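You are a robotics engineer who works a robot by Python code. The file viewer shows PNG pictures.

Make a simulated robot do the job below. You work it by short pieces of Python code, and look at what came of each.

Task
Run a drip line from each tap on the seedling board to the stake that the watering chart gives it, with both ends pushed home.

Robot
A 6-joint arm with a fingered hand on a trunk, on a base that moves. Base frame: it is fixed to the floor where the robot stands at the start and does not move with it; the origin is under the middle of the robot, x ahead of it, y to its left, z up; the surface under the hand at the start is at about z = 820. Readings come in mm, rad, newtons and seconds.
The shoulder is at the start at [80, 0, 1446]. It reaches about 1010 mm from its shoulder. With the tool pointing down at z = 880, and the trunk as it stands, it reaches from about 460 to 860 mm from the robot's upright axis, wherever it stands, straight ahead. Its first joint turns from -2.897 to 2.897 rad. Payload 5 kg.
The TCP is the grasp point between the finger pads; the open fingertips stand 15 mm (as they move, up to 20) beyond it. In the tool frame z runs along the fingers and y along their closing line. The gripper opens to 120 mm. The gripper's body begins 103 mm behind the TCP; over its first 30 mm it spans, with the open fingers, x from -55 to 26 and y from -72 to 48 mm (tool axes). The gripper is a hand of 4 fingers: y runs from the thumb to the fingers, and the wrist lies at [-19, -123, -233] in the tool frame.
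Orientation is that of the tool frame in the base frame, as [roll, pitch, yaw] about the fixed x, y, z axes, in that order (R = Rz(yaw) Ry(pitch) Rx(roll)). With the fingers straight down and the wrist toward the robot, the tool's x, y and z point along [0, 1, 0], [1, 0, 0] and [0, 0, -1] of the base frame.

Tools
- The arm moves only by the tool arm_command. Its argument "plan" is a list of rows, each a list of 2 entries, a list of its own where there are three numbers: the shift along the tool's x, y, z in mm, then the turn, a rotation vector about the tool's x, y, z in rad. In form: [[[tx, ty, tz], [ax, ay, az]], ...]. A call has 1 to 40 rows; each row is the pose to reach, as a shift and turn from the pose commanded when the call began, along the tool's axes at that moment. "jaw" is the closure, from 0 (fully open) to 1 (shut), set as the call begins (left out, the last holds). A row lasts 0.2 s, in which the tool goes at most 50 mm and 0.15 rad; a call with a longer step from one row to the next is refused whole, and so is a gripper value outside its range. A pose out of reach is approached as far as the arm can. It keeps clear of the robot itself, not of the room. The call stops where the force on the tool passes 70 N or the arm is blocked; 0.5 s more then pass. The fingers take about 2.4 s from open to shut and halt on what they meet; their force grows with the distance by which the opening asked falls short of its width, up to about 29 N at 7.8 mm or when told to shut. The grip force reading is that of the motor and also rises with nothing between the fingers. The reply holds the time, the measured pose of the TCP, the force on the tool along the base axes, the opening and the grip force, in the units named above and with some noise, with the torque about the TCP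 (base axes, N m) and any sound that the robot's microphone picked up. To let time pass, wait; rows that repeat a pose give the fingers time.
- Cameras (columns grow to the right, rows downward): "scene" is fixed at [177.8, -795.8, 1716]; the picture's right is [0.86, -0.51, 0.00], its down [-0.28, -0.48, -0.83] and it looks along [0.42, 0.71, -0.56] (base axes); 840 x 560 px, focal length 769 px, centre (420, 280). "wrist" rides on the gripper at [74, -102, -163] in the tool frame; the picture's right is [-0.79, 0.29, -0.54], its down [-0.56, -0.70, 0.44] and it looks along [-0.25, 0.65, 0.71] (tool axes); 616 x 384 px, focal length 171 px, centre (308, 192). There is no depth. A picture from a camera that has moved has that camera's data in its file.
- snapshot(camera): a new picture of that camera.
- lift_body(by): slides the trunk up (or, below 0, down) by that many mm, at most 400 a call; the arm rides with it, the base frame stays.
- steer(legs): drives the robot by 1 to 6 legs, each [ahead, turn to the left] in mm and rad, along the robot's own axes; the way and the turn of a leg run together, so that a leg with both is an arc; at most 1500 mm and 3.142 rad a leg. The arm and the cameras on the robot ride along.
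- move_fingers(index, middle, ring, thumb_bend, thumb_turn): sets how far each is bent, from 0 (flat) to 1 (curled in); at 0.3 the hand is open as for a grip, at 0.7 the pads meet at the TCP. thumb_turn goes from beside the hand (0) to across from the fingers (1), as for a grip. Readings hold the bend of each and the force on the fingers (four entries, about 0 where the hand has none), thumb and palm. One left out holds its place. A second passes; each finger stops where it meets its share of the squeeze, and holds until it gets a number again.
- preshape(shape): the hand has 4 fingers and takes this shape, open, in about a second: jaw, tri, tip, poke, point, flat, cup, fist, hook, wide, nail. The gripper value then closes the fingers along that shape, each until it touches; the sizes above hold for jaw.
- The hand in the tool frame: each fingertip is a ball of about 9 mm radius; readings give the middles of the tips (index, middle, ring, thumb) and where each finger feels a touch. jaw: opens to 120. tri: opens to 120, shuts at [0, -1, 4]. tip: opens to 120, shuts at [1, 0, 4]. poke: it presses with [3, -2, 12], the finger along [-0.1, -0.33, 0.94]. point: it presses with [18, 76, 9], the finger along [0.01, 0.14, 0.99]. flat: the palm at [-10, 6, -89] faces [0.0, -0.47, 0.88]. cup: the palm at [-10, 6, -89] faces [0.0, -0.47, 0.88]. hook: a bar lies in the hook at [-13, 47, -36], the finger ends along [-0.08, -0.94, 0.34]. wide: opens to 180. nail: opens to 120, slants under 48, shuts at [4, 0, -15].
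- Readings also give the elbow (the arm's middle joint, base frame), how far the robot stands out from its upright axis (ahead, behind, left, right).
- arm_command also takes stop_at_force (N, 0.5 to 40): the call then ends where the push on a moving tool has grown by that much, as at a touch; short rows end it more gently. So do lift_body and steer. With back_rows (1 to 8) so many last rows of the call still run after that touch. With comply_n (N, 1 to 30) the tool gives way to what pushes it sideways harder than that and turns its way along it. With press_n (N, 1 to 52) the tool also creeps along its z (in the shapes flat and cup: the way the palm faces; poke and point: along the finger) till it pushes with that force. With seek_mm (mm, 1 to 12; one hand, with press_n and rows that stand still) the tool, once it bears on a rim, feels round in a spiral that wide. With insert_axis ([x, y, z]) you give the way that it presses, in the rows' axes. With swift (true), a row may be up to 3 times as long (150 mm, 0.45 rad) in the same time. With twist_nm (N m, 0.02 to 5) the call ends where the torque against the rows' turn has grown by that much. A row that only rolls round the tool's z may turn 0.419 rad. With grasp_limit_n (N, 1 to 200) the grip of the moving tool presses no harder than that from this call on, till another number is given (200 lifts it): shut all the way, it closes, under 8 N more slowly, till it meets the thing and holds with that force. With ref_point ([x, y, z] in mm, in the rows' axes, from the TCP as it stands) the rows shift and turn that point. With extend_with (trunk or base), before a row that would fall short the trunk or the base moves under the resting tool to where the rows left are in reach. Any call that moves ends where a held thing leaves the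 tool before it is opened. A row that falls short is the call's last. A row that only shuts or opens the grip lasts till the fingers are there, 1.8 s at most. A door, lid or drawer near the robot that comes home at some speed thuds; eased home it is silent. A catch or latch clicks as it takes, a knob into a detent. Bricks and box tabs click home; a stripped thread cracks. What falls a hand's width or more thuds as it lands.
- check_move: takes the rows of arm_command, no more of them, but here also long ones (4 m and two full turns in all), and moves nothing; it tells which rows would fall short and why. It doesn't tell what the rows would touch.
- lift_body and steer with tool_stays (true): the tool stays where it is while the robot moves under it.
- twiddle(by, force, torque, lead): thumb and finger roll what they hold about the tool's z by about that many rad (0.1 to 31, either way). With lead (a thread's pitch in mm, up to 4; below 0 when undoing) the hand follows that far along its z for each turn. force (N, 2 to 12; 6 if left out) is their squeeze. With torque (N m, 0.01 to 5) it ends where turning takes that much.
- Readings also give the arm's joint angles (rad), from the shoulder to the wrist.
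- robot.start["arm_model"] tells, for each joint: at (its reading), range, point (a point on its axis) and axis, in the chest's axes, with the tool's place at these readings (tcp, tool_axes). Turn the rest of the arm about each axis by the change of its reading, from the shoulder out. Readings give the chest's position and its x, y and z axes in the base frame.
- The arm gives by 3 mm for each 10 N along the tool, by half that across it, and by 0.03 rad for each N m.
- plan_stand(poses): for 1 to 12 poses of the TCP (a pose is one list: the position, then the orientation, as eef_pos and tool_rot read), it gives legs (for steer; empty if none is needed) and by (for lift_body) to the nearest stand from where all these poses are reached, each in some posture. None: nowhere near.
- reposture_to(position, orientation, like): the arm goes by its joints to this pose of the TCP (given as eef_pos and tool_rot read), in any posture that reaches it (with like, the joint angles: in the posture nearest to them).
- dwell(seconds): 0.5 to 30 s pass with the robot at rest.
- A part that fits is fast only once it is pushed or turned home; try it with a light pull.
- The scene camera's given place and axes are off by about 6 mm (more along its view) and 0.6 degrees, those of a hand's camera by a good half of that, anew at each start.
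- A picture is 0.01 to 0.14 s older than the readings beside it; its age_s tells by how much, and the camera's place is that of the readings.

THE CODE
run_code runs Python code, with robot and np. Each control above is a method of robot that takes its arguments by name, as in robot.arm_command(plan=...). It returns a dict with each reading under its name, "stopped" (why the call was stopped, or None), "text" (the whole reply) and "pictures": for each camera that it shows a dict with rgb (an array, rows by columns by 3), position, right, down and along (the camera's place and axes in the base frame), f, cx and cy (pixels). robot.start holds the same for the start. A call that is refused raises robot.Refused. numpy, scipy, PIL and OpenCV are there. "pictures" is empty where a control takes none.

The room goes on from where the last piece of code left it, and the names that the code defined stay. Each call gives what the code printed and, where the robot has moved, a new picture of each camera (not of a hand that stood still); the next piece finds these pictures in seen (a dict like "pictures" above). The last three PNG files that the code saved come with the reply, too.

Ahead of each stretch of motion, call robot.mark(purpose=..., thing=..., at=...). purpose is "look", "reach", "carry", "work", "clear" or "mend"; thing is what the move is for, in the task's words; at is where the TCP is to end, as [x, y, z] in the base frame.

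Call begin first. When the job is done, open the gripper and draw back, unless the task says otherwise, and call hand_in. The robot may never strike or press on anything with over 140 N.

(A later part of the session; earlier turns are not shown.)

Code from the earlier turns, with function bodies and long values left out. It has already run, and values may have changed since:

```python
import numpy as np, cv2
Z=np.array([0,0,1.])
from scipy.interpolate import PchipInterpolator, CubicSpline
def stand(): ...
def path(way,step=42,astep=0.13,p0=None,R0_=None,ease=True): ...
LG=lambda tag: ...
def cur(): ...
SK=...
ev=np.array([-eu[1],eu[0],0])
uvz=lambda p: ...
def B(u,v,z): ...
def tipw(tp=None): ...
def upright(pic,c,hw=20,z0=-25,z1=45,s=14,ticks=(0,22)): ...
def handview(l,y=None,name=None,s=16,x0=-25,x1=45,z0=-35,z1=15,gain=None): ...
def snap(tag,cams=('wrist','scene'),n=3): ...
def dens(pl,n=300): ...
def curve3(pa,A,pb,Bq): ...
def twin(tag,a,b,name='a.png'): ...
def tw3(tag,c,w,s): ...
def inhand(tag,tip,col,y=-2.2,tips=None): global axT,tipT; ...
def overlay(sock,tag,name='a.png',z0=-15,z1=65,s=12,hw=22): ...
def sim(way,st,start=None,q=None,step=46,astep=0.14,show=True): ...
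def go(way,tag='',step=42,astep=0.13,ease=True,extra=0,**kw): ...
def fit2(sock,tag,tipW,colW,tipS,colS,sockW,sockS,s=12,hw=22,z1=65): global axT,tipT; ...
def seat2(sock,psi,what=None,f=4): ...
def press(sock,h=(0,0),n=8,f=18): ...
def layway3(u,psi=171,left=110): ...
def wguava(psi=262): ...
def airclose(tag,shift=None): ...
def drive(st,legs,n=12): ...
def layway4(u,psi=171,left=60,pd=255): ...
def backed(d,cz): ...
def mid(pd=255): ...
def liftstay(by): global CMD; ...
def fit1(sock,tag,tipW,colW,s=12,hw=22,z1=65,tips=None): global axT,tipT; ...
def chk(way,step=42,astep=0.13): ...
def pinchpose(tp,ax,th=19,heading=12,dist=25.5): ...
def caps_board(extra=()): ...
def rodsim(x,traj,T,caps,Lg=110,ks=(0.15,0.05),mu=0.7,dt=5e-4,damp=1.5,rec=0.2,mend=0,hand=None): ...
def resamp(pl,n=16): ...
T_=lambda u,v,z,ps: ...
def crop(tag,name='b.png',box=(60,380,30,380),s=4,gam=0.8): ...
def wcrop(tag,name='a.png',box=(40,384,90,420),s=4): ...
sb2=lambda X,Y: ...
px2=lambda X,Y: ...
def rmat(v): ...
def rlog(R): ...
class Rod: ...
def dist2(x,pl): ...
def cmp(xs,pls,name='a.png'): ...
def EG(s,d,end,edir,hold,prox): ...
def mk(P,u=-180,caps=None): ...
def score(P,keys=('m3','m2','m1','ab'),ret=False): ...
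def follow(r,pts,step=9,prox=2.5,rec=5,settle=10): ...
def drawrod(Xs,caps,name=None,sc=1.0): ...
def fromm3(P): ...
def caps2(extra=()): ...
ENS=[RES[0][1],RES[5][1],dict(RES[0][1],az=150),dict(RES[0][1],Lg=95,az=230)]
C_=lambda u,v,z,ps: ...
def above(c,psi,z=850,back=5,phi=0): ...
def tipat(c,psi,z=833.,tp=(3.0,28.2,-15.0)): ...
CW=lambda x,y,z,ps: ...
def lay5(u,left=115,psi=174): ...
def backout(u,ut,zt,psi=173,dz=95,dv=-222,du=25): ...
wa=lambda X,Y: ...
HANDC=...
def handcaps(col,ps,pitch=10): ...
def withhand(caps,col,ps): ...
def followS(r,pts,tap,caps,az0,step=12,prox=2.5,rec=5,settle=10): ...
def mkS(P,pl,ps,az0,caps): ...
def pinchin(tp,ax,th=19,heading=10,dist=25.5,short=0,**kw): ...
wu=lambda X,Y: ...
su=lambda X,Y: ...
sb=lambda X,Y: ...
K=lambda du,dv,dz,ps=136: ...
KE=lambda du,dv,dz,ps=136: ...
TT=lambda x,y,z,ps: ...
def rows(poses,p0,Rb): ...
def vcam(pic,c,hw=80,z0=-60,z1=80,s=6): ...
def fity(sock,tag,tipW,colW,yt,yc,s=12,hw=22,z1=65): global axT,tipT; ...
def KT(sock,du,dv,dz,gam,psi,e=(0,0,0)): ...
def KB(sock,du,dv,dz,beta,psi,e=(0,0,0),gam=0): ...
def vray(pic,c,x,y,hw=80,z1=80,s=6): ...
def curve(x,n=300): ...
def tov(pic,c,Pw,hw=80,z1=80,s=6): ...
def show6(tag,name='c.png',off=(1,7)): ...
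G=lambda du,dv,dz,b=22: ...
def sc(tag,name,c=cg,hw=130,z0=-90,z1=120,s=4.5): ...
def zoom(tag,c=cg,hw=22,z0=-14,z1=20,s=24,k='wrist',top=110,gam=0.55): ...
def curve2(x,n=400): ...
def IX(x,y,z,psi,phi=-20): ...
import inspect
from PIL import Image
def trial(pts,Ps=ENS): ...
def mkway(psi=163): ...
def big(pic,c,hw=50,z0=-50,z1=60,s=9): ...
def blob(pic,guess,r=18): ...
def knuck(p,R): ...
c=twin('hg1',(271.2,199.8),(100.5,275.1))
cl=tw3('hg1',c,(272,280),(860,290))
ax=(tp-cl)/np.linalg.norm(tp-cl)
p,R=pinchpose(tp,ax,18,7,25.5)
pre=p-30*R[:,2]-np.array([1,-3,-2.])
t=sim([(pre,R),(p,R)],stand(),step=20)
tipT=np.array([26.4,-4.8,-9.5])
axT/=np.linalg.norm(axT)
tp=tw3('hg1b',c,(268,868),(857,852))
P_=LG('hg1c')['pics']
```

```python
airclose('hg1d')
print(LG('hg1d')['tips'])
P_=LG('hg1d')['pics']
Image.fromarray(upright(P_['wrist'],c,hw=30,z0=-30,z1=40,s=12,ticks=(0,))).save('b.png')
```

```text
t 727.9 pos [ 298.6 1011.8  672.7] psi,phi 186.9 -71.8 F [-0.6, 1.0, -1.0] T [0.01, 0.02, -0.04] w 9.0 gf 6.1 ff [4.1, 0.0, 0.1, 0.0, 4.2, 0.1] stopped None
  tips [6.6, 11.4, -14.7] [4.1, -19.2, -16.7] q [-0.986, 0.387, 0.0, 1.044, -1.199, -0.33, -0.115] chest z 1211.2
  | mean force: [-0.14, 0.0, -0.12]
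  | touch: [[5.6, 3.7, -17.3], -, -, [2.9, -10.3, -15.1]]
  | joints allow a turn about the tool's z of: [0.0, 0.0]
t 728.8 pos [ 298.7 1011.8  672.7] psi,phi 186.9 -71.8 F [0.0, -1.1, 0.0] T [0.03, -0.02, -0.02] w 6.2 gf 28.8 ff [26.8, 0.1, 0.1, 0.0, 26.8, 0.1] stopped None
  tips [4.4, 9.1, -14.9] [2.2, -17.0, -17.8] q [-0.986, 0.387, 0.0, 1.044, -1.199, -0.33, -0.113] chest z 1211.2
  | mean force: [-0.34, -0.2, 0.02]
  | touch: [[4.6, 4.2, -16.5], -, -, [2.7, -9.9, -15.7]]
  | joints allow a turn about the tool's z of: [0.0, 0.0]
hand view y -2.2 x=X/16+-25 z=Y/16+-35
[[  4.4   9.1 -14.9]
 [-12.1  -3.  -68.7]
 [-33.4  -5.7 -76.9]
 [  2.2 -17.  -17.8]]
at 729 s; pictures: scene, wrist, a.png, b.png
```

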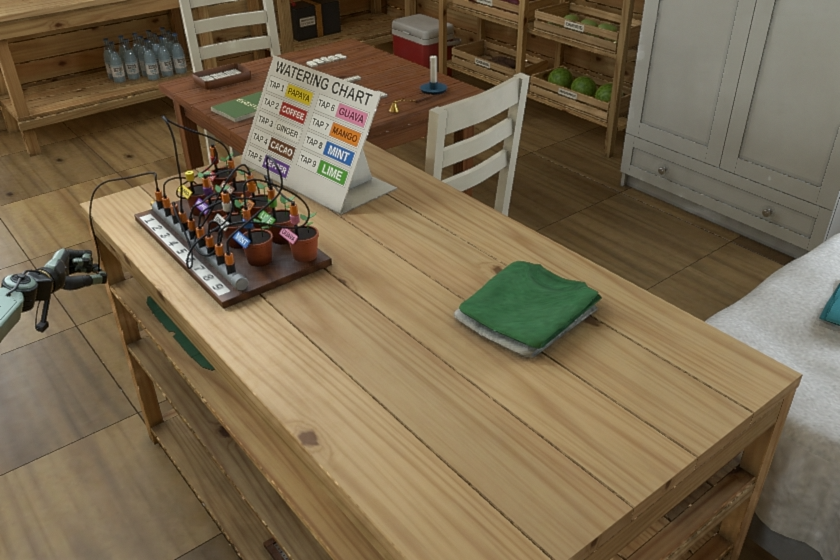

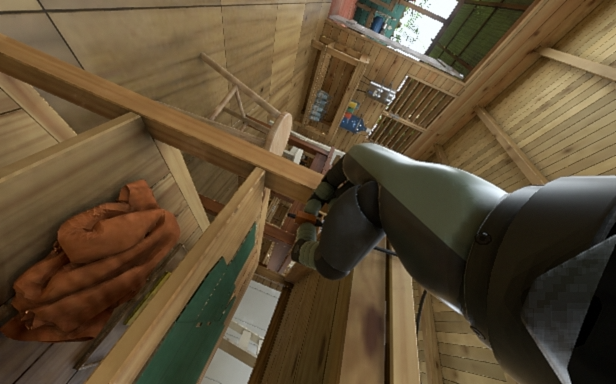

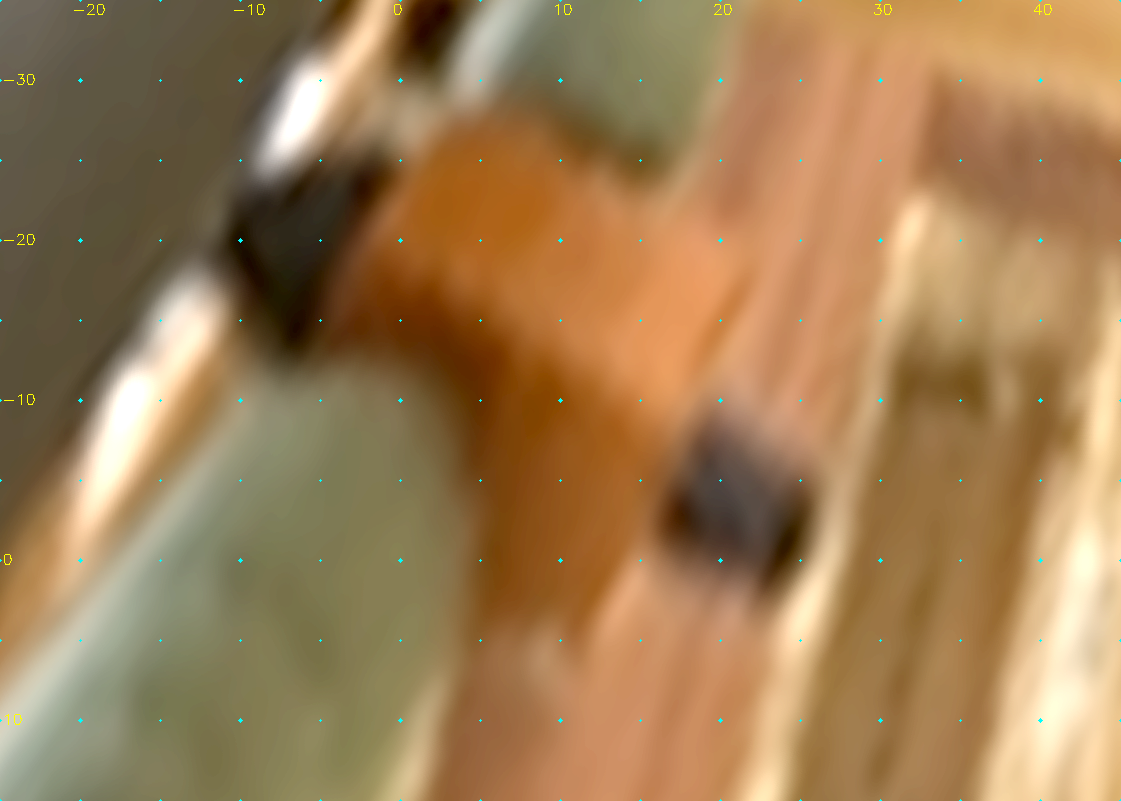

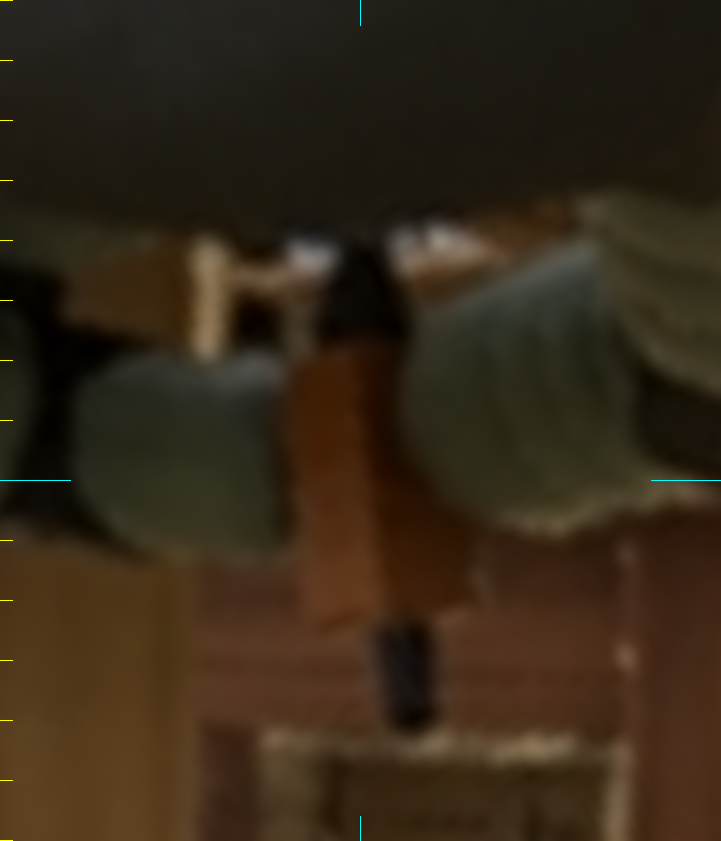

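```python
inhand('hg1d',(24.8,-1.0),(-6.5,-20.5))
# line 2's strand from the pictures taken at the coffee stake
Pa=LG('cf4')['pics']['wrist'];Pb=LG('hg1')['pics']['scene']
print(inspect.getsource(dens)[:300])
curve3(Pb,[(163.5,190),(165,182),(171,178),(180,177.5)],Pa,[(0,372),(100,360),(170,343),(215,322),(240,290),(249,250),(245,215),(228,182),(195,140),(165,102)])
FILLED={1,2,3,4,5,6,7,8,9};CURTAP=1;STK={'mint','guava','pepper','mango','lime','cacao','ginger','coffee'}
```

```text
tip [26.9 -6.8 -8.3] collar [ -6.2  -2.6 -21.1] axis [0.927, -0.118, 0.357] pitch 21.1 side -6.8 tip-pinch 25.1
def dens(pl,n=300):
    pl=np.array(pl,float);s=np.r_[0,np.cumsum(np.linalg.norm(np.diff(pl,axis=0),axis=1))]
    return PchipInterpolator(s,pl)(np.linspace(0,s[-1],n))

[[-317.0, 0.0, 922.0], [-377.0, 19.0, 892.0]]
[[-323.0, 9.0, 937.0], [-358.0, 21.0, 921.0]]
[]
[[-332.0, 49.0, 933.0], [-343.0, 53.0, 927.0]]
at 729 s; pictures: none, as the robot has not moved
```

```python
L2s=[(-315,0,909),(-318,2,928),(-323,14,941),(-332,45,935),(-352,65,905),(-385,75,865),(-420,70,845),(-415,80,880),(-385,115,910),(-360,148,930)]
cp=caps2([np.array(L2s,float)])
pl0=np.array([(-360,0,909),(-363,-2,948),(-415,-45,945),(-455,-105,915),(-475,-145,850),(-483,-150,760),(-484,-147,688)],float)
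def trial(pts,Ps=ENS,u=-360):
    outs=[]
    for P_ in Ps:
        r=mk(P_,u=u,caps=cp).init(pl0)
        for k in range(3): r.solve(pl0[-1],rounds=2,prox=2.5,it=25)
        outs.append(follow(r,pts,step=14))
    return outs
res={}
for nm,w in dict(A=[(-484,-195,700),(-440,-205,900),(-385,-120,1020),(-345,-10,1035),(-325,60,1020),(-323,69,985)],
                 B=[(-484,-195,700),(-440,-205,900),(-395,-120,1030),(-385,10,1050),(-365,85,1030),(-328,72,1010),(-323,69,985)]).items():
    res[nm]=trial(w)
    print(nm)
    for o in res[nm]: print(o[-1][::2].round(0).astype(int).tolist())
ims=[[drawrod(o,cp,sc=0.5) for o in res[n]] for n in res]
Image.fromarray(np.vstack([np.hstack([ims[0][i],ims[1][i]]) for i in range(4)])).save('a.png')
```

```text
A
[[-360, 0, 909], [-368, -4, 956], [-411, -23, 944], [-441, -32, 908], [-451, -26, 862], [-424, 2, 838], [-389, 27, 859], [-363, 44, 897], [-343, 56, 939], [-323, 69, 982]]
[[-360, 0, 909], [-376, -7, 951], [-419, -19, 935], [-452, -24, 899], [-462, -14, 853], [-431, 13, 834], [-396, 32, 860], [-369, 45, 899], [-346, 56, 940], [-324, 68, 982]]
[[-360, 0, 909], [-370, -1, 956], [-416, -3, 942], [-449, -1, 907], [-461, 10, 862], [-433, 35, 837], [-393, 53, 857], [-364, 61, 895], [-343, 65, 938], [-323, 69, 983]]
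[[-360, 0, 909], [-368, -6, 956], [-401, -36, 939], [-419, -58, 899], [-413, -63, 852], [-378, -39, 835], [-352, -9, 862], [-340, 18, 901], [-333, 43, 942], [-324, 68, 983]]
B
[[-360, 0, 909], [-368, -3, 956], [-414, -15, 945], [-448, -19, 911], [-460, -10, 865], [-432, 15, 840], [-394, 36, 860], [-365, 50, 897], [-343, 59, 939], [-323, 69, 982]]
[[-360, 0, 909], [-377, -3, 951], [-423, -6, 938], [-459, -3, 906], [-473, 9, 862], [-441, 31, 838], [-402, 45, 861], [-372, 53, 899], [-348, 60, 940], [-324, 69, 982]]
[[-360, 0, 909], [-370, -1, 956], [-416, 0, 944], [-451, 4, 910], [-465, 17, 867], [-438, 42, 840], [-397, 58, 859], [-366, 65, 896], [-344, 67, 939], [-323, 69, 983]]
[[-360, 0, 909], [-369, -4, 956], [-413, -16, 941], [-445, -20, 905], [-454, -13, 858], [-423, 10, 834], [-386, 31, 856], [-360, 46, 895], [-342, 58, 938], [-324, 69, 982]]
at 729 s; pictures: a.png
```

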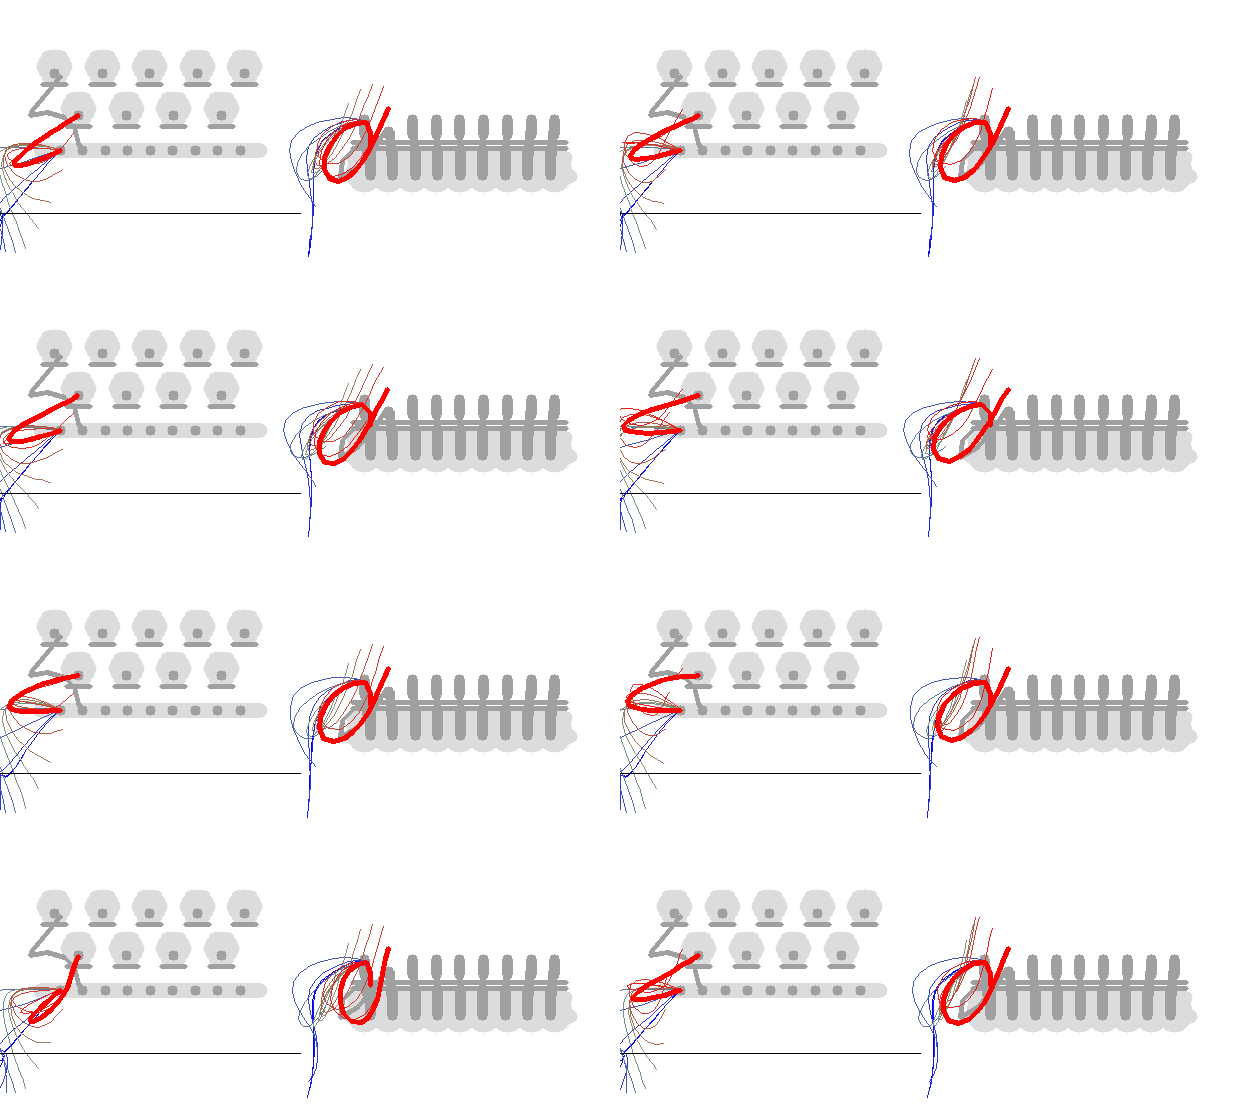

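```python
Pw_=LG('t1d')['pics']['wrist'];Ps_=LG('t1d')['pics']['scene']
im=Pw_['rgb'].astype(float)[220:384,180:420];im=(255*(im/200).clip(0,1)**0.75).astype(np.uint8)
Image.fromarray(im).resize((240*5,164*5),Image.BICUBIC).save('a.png')
crop('t1d','b.png',box=(105,225,140,260),s=8)
```

```text
at 729 s; pictures: a.png, b.png
```

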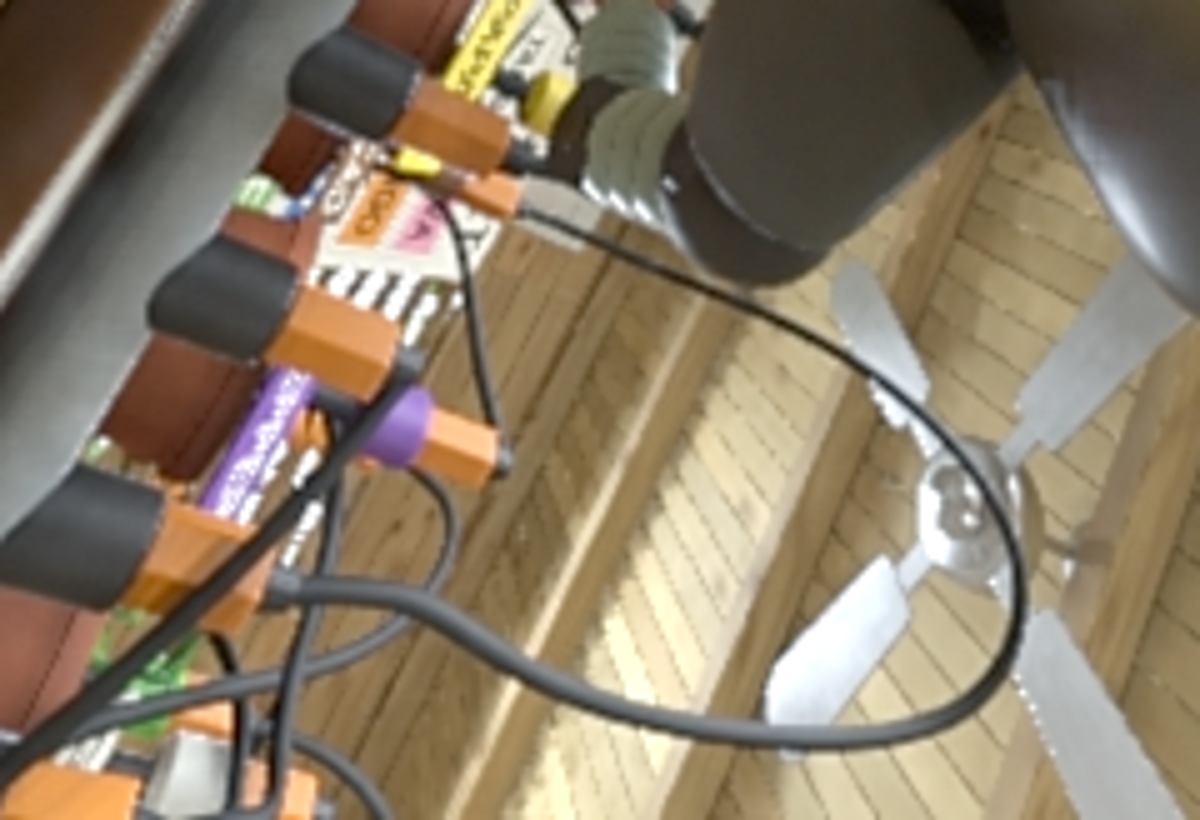

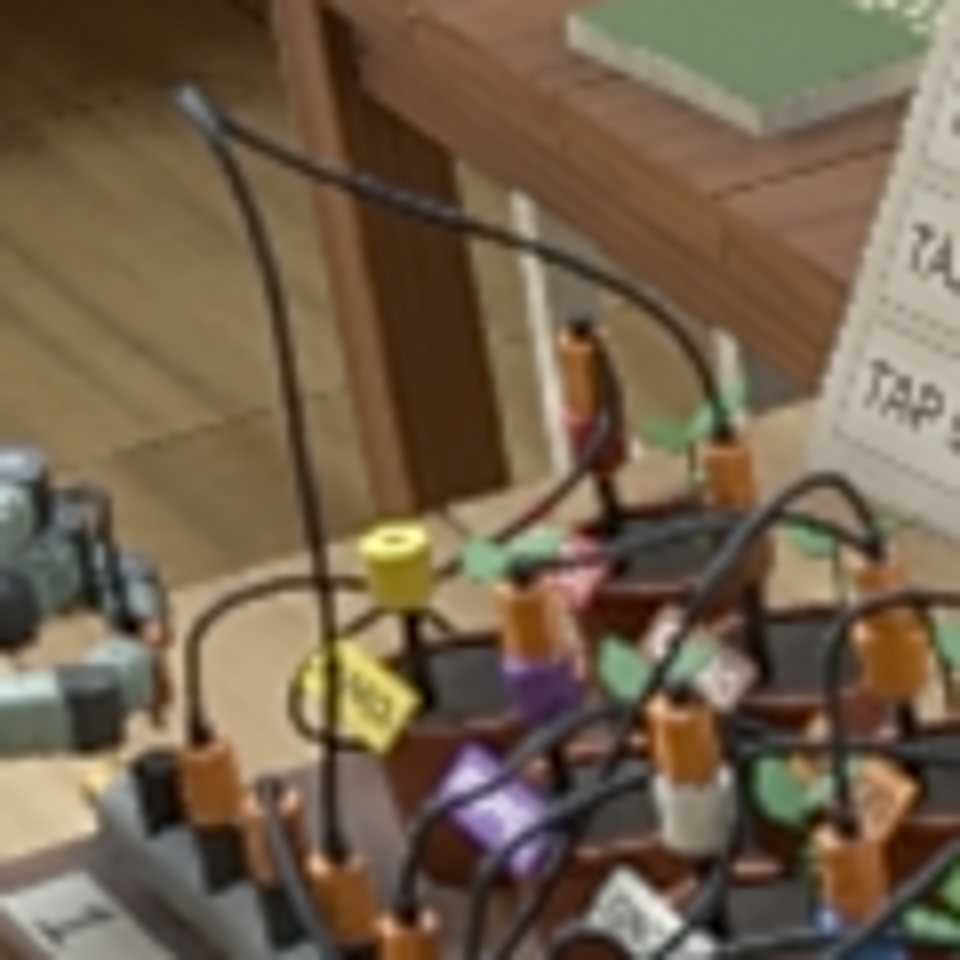

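```python
fw_=lambda L_:[(180+x/5-0.5,220+y/5-0.5) for x,y in L_]
fs_=lambda L_:[(140+x/8-0.5,105+y/8-0.5) for x,y in L_]
Wl=fw_([(290,590),(410,600),(530,670),(650,715),(800,738),(930,722),(1000,665),(1020,590),(985,490),(900,395),(780,320),(650,262),(525,213)])
Sl=fs_([(335,840),(328,700),(318,560),(295,400),(270,260),(235,165),(188,95),(215,120),(330,175),(450,220),(580,265),(680,335),(720,425)])
curve3(Pw_,Wl,Ps_,Sl)
```

```text
[[-225.0, 0.0, 911.0]]
[[-227.0, 5.0, 936.0]]
[[-220.0, 7.0, 970.0], [-158.0, 103.0, 1032.0]]
[[-216.0, 9.0, 1006.0], [-166.0, 86.0, 1069.0]]
[[-219.0, 12.0, 1052.0], [-196.0, 49.0, 1091.0]]
[[-230.0, 15.0, 1093.0], [-225.0, 24.0, 1104.0]]
[[-249.0, 14.0, 1109.0], [-249.0, 15.0, 1111.0]]
[]
[[-285.0, 27.0, 1095.0], [-285.0, 27.0, 1097.0]]
[[-296.0, 38.0, 1064.0], [-294.0, 49.0, 1076.0]]
[[-300.0, 41.0, 1017.0], [-292.0, 85.0, 1051.0]]
[[-300.0, 38.0, 969.0], [-282.0, 131.0, 1020.0]]
[[-298.0, 33.0, 929.0], [-274.0, 152.0, 974.0]]
at 729 s; pictures: none, as the robot has not moved
```

```python
L4a=np.array([(-225,0,911),(-220,7,970),(-216,9,1006),(-219,12,1052),(-230,15,1093),(-249,14,1110),(-270,20,1108),(-285,27,1096),(-294,49,1076),(-292,85,1051),(-282,131,1020),(-274,152,974)],float)
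def densify(pl,n=80):
    pl=np.array(pl,float);s=np.r_[0,np.cumsum(np.linalg.norm(np.diff(pl,axis=0),axis=1))];return PchipInterpolator(s,pl)(np.linspace(0,s[-1],n))
OB={'arch4':densify(L4a),'line2':densify(L2s),'line1':densify([(-360,0,909),(-368,-3,952),(-414,-15,945)],15),'pepper':densify([(-228,69,930),(-228,69,975)],8),'coffee':densify([(-370,154,930),(-370,154,975)],8),'papaya':densify([(-323,69,925),(-323,69,940)],4)}
HC=HANDC+[((74,-102,-163),(0,-70,-160),12),((74,-102,-163),(74,-102,-163.1),22)]
def clr(poses):
    out={}
    for k,o in OB.items():
        best=1e9
        for p,R in poses:
            q=(np.array([B(*x) for x in o])-p)@R
            for a,b,r in HC:
                a=np.array(a,float);b=np.array(b,float);t=((q-a)@(b-a)/((b-a)@(b-a))).clip(0,1)
                best=min(best,np.linalg.norm(q-a-t[:,None]*(b-a),axis=1).min()-r)
        out[k]=round(best)
    return out
p0,Rc=cur()
def way1(psi):
    return [(p0-45*ev+12*Z,Rc),C_(-465,-208,800,185),C_(-438,-205,910,183),C_(-395,-120,1030,psi),C_(-385,10,1045,psi),C_(-366,76,1018,psi),KB('papaya',-22,4,12,0,psi),KB('papaya',0,0,11,0,psi)]
for psi in (168,176,184):
    w=way1(psi);ps=path(w,36,0.13)
    t=sim(w,stand(),step=36,astep=0.13)
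    print(psi,'way',clr(ps),'seated',clr([KB('papaya',0,0,-12,0,psi)]))
```

```text
rows 21 margin 0.64 maxjump 0.16 elbow z 824 wrist z 765 end q [-0.61, 0.67, 0.0, 1.47, -0.32, -0.82, -0.97]
   clearance 111 [-282. -154. 1066.]
168 way {'arch4': 40, 'line2': 40, 'line1': 45, 'pepper': 45, 'coffee': 58, 'papaya': 30} seated {'arch4': 57, 'line2': 28, 'line1': 22, 'pepper': 45, 'coffee': 59, 'papaya': 11}
rows 20 margin 0.61 maxjump 0.16 elbow z 824 wrist z 765 end q [-0.56, 0.65, 0.0, 1.51, -0.06, -0.8, -1.2]
   clearance 102 [-252. -143. 1066.]
176 way {'arch4': 38, 'line2': 42, 'line1': 44, 'pepper': 43, 'coffee': 65, 'papaya': 30} seated {'arch4': 55, 'line2': 27, 'line1': 21, 'pepper': 43, 'coffee': 65, 'papaya': 11}
rows 20 margin 0.57 maxjump 0.16 elbow z 824 wrist z 765 end q [-0.5, 0.64, 0.0, 1.52, 0.2, -0.82, -1.42]
   clearance 91 [-223. -129. 1066.]
184 way {'arch4': 35, 'line2': 44, 'line1': 43, 'pepper': 41, 'coffee': 70, 'papaya': 31} seated {'arch4': 45, 'line2': 26, 'line1': 21, 'pepper': 41, 'coffee': 72, 'papaya': 11}
at 729 s; pictures: none, as the robot has not moved
```

```python
psi=178;w=way1(psi);chk(w)
robot.mark(purpose='carry',thing='free end of drip line 1 to the papaya stake',at=[float(v) for v in w[-1][0]])
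go(w,tag='abpp',step=34,jaw=1,grasp_limit_n=200)
snap('pp1');overlay('papaya','pp1');Pc=LG('pp1')['pics'];cS=SK['papaya']
Image.fromarray(np.hstack([big(Pc['wrist'],cS,40,-40,50,7),big(Pc['scene'],cS,40,-40,50,7)])).save('b.png')
print(tipw()-cS)
```

```text
every row is in reach
fingertips at the last pose, as now bent (base frame): [[522.0, 891.0, 980.0], [477.0, 876.0, 1014.0], [477.0, 871.0, 1036.0], [520.0, 865.0, 981.0]]
rows 22 margin 0.60 maxjump 0.15 elbow z 825 wrist z 764 end q [-0.54, 0.64, 0.0, 1.51, 0.0, -0.8, -1.25]
t 733.6 pos [538.5 882.3 978.6] psi,phi 178.3 -68.9 F [-0.9, 0.6, 0.2] T [-0.01, 0.0, 0.01] w 4.9 gf 29.1 ff [26.2, 0.0, 0.0, 0.0, 26.6, 0.0] stopped None
  tips [5.5, 8.6, -15.4] [0.5, -16.3, -17.6] q [-0.539, 0.644, 0.0, 1.515, 0.012, -0.805, -1.258] chest z 1211.2
  | touch: [[5.0, 4.2, -16.0], -, -, [2.4, -9.5, -16.0]]
  | joints allow a turn about the tool's z of: [0.524, -2.269]
  err [1.  0.1 0.2] [-0.3  0.2 -0.1]
[ 1.2  0.2 11.5]
at 734 s; pictures: scene, wrist, a.png, b.png
```

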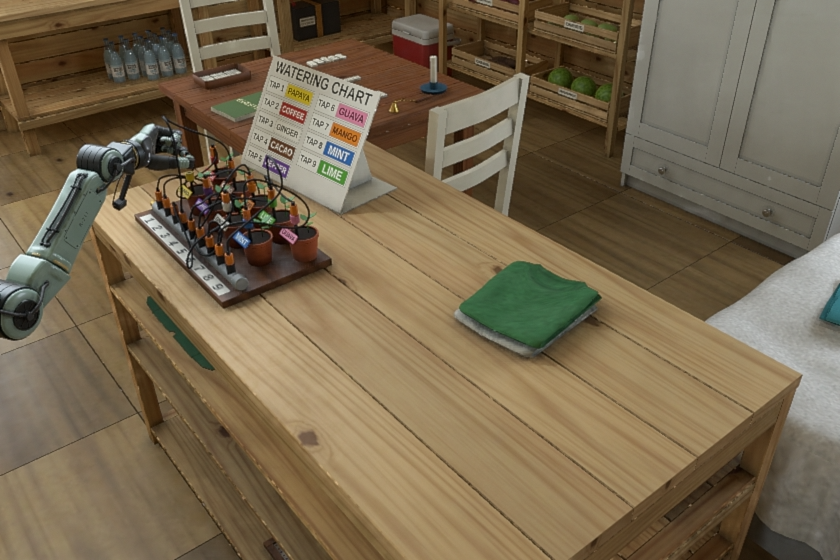

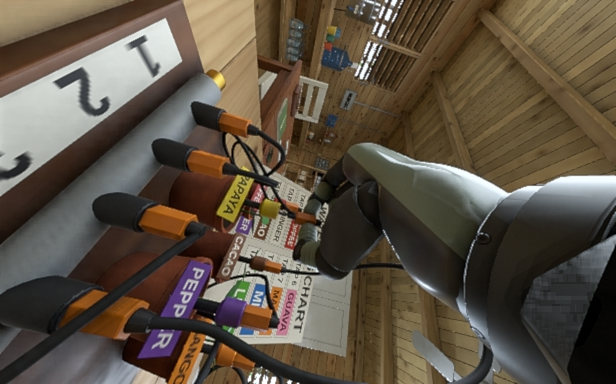

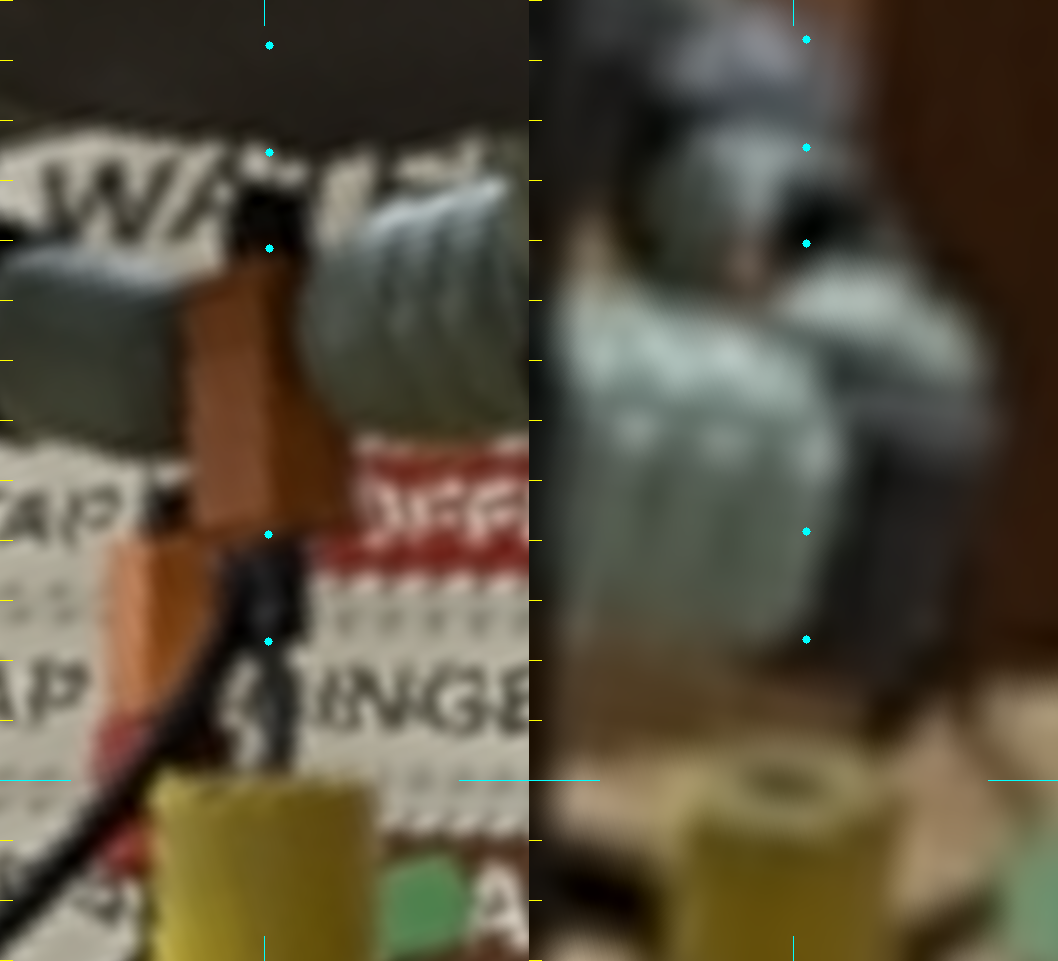

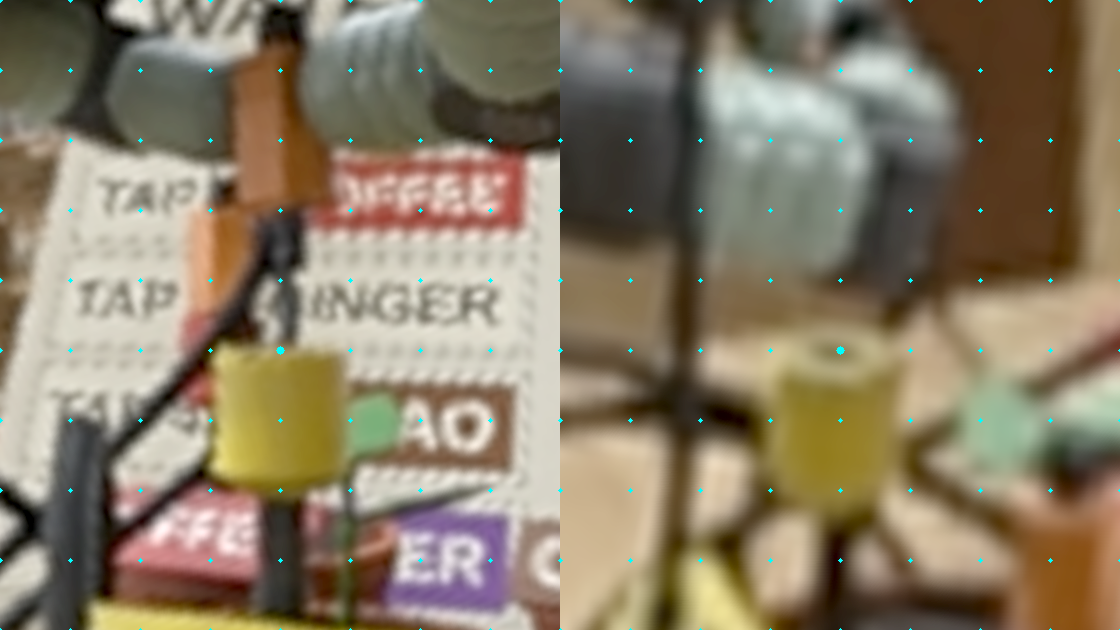

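```python
snap('pp2',n=5)
z1_=zoom('pp2',cS,hw=22,z0=-15,z1=65,s=12,k='scene',top=200,gam=0.7)
z2_=zoom('pp2',cS,hw=22,z0=-15,z1=65,s=12,k='wrist',top=120,gam=0.55)
Image.fromarray(np.hstack([z2_,z1_])).save('a.png')
handview(LG('pp2'),y=-2.2,name='b.png')
t0_,a0_=tipT.copy(),axT.copy()
fit1('papaya','pp2',(275,640),(268,190))
fit2('papaya','pp2',(275,640),(268,190),806,818,266,785)
tipT,axT=t0_,a0_
```

```text
hand view y -2.2 x=X/16+-25 z=Y/16+-35
tip off [-1.9 -2.1 11.7] lean 9.1 tipT [ 27.6  -9.2 -11.3] pitch 13.7 side -12.2
tip off [ 1.8  0.2 11.7] lean 3.0 tipT [26.5 -6.8 -7.8] pitch 19.2 side -9.0
at 734 s; pictures: a.png, b.png
```

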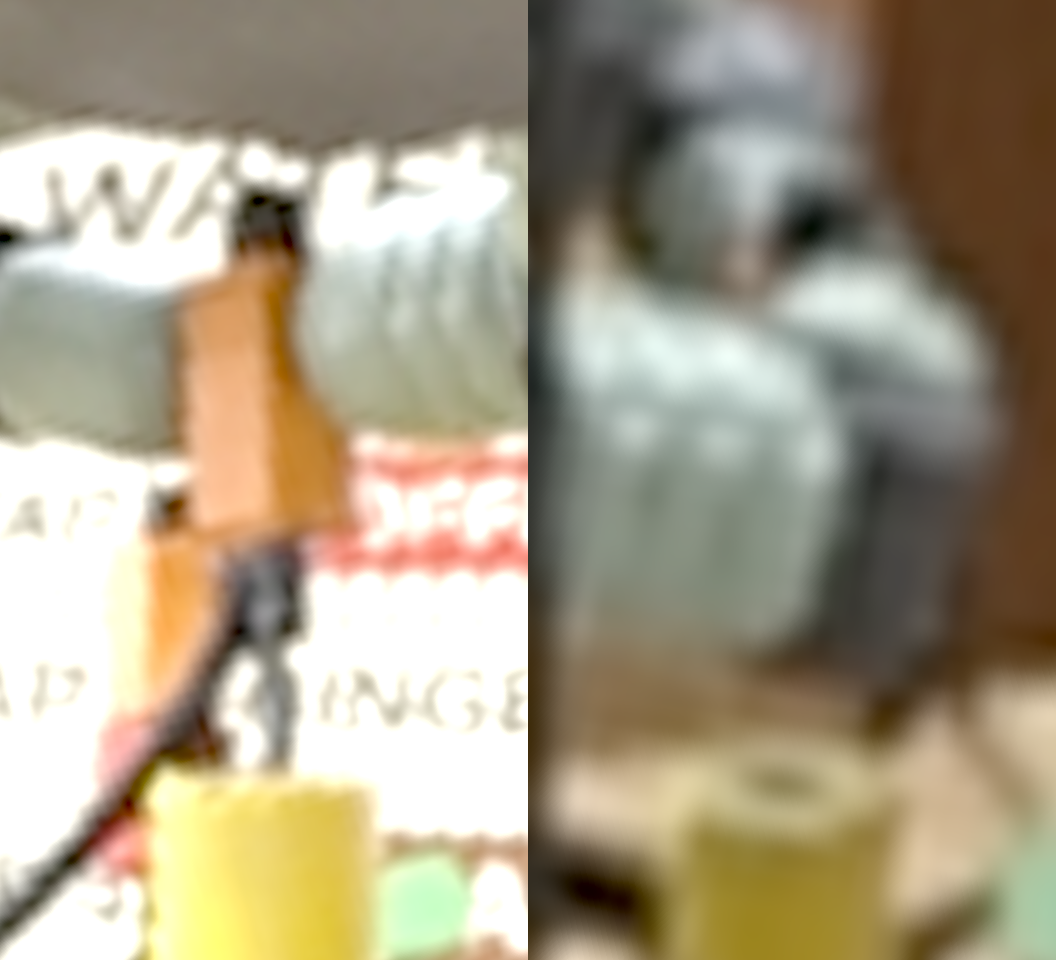

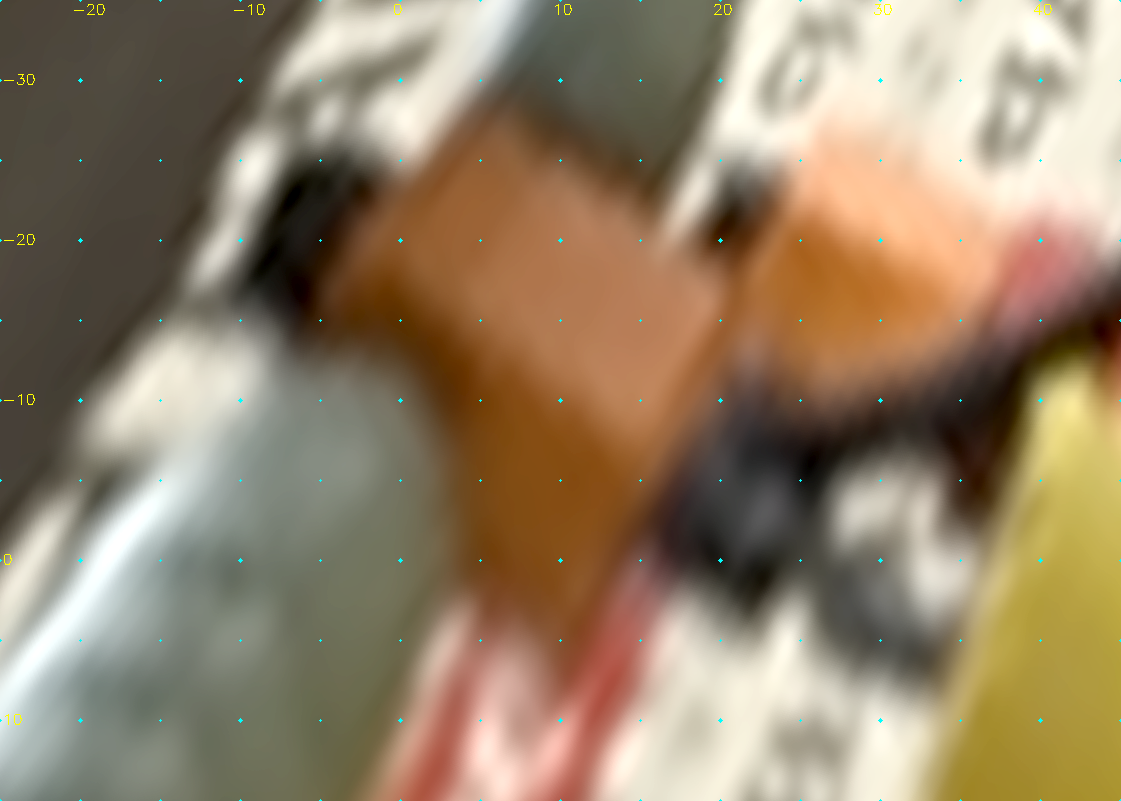

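```python
fit2('papaya','pp2',(275,640),(268,190),800,818,266,785)
d=seat2('papaya',178,'drip line 1 into the papaya stake')
snap('pp3');overlay('papaya','pp3')
```

```text
tip off [ 1.2 -0.1 11.7] lean 4.0 tipT [26.7 -7.2 -8.3] pitch 18.3 side -9.5
rows 7 margin 1.05 maxjump 0.06 elbow z 895 wrist z 1030 end q [-0.54, 0.59, 0.0, 1.5, -0.01, -0.67, -1.23]
t 735.5 pos [536.3 880.5 966.4] psi,phi 178.1 -71.9 F [0.0, 1.7, -1.3] T [0.06, 0.0, 0.03] w 4.8 gf 28.9 ff [28.2, 0.1, 0.1, 0.1, 26.5, 0.0] stopped stopped in row 7: the force on the tool changed by as much as was asked; the commanded pose now lies on the row's line, as far along as the tool got
  tips [5.5, 8.6, -15.4] [0.5, -16.3, -17.6] q [-0.543, 0.595, 0.0, 1.513, -0.003, -0.689, -1.241] chest z 1211.1
  | touch: [[4.9, 4.9, -15.7], -, -, [2.7, -9.7, -15.8]]
  | joints allow a turn about the tool's z of: [0.349, -2.443]
  | stopped in row 7: the force on the tool changed by as much as was asked; the commanded pose now lies on the row's line, as far along as the tool got
tip rel [ 0.  -1.  -1.7] axis [-0.0, -0.0, -1.0]
at 736 s; pictures: scene, wrist, a.png
```

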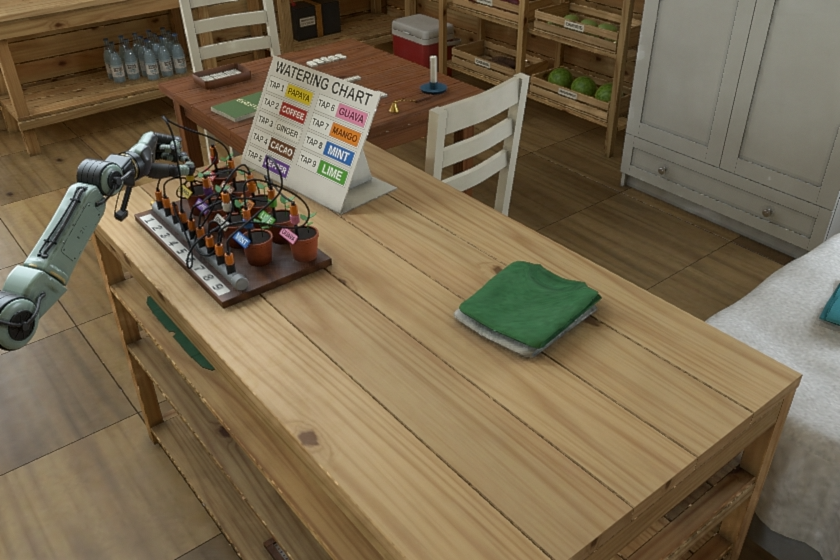

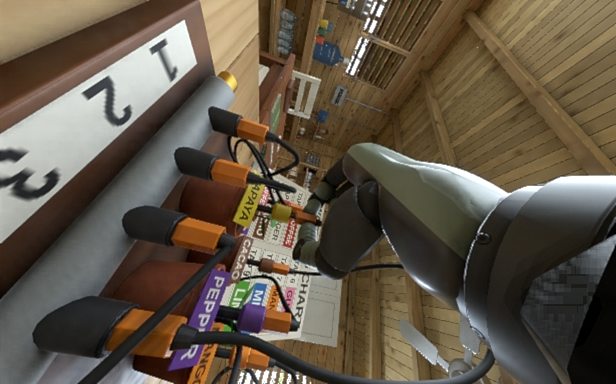

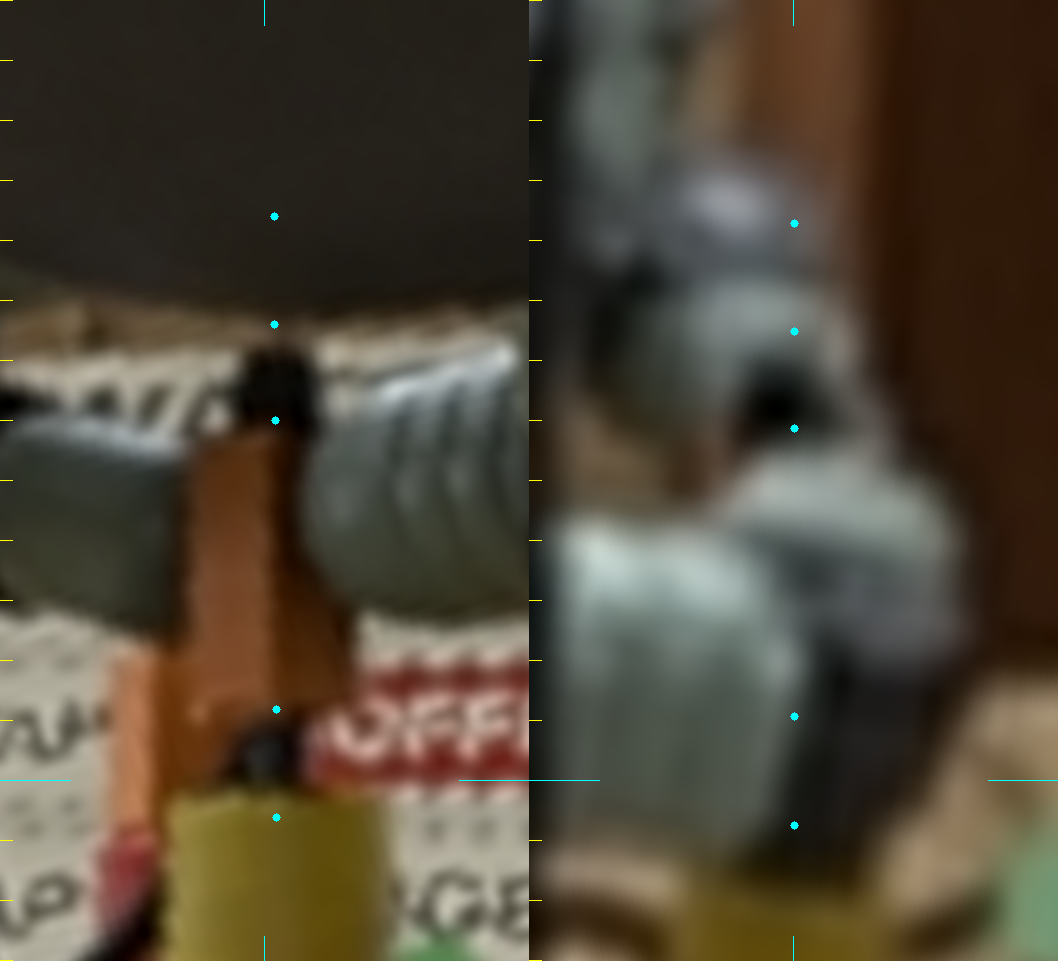

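```python
ok=press('papaya',(0,0),n=8,f=20)
snap('pp4');overlay('papaya','pp4')
```

```text
rows 8 margin 1.06 maxjump 0.00 elbow z 896 wrist z 1036 end q [-0.54, 0.6, 0.0, 1.51, -0.0, -0.69, -1.24]
t 737.4 pos [535.1 880.2 958.1] psi,phi 178.1 -72.4 F [1.3, 3.1, 19.2] T [0.06, 0.31, -0.05] w 4.1 gf 28.9 ff [28.1, 0.0, 0.0, 0.0, 25.6, 0.0] stopped None
  tips [4.4, 10.5, -15.2] [-1.1, -15.5, -16.5] q [-0.543, 0.583, 0.0, 1.492, -0.005, -0.644, -1.236] chest z 1211.6
  | mean force: [1.07, 2.77, 12.0]
  | touch: [[5.6, 3.5, -15.9], -, -, [0.0, -9.5, -15.9]]
  | joints allow a turn about the tool's z of: [0.349, -2.443]
  | heard: snap
tip rel [ -1.   -1.  -10.2] SNAP
at 737 s; pictures: scene, wrist, a.png
```

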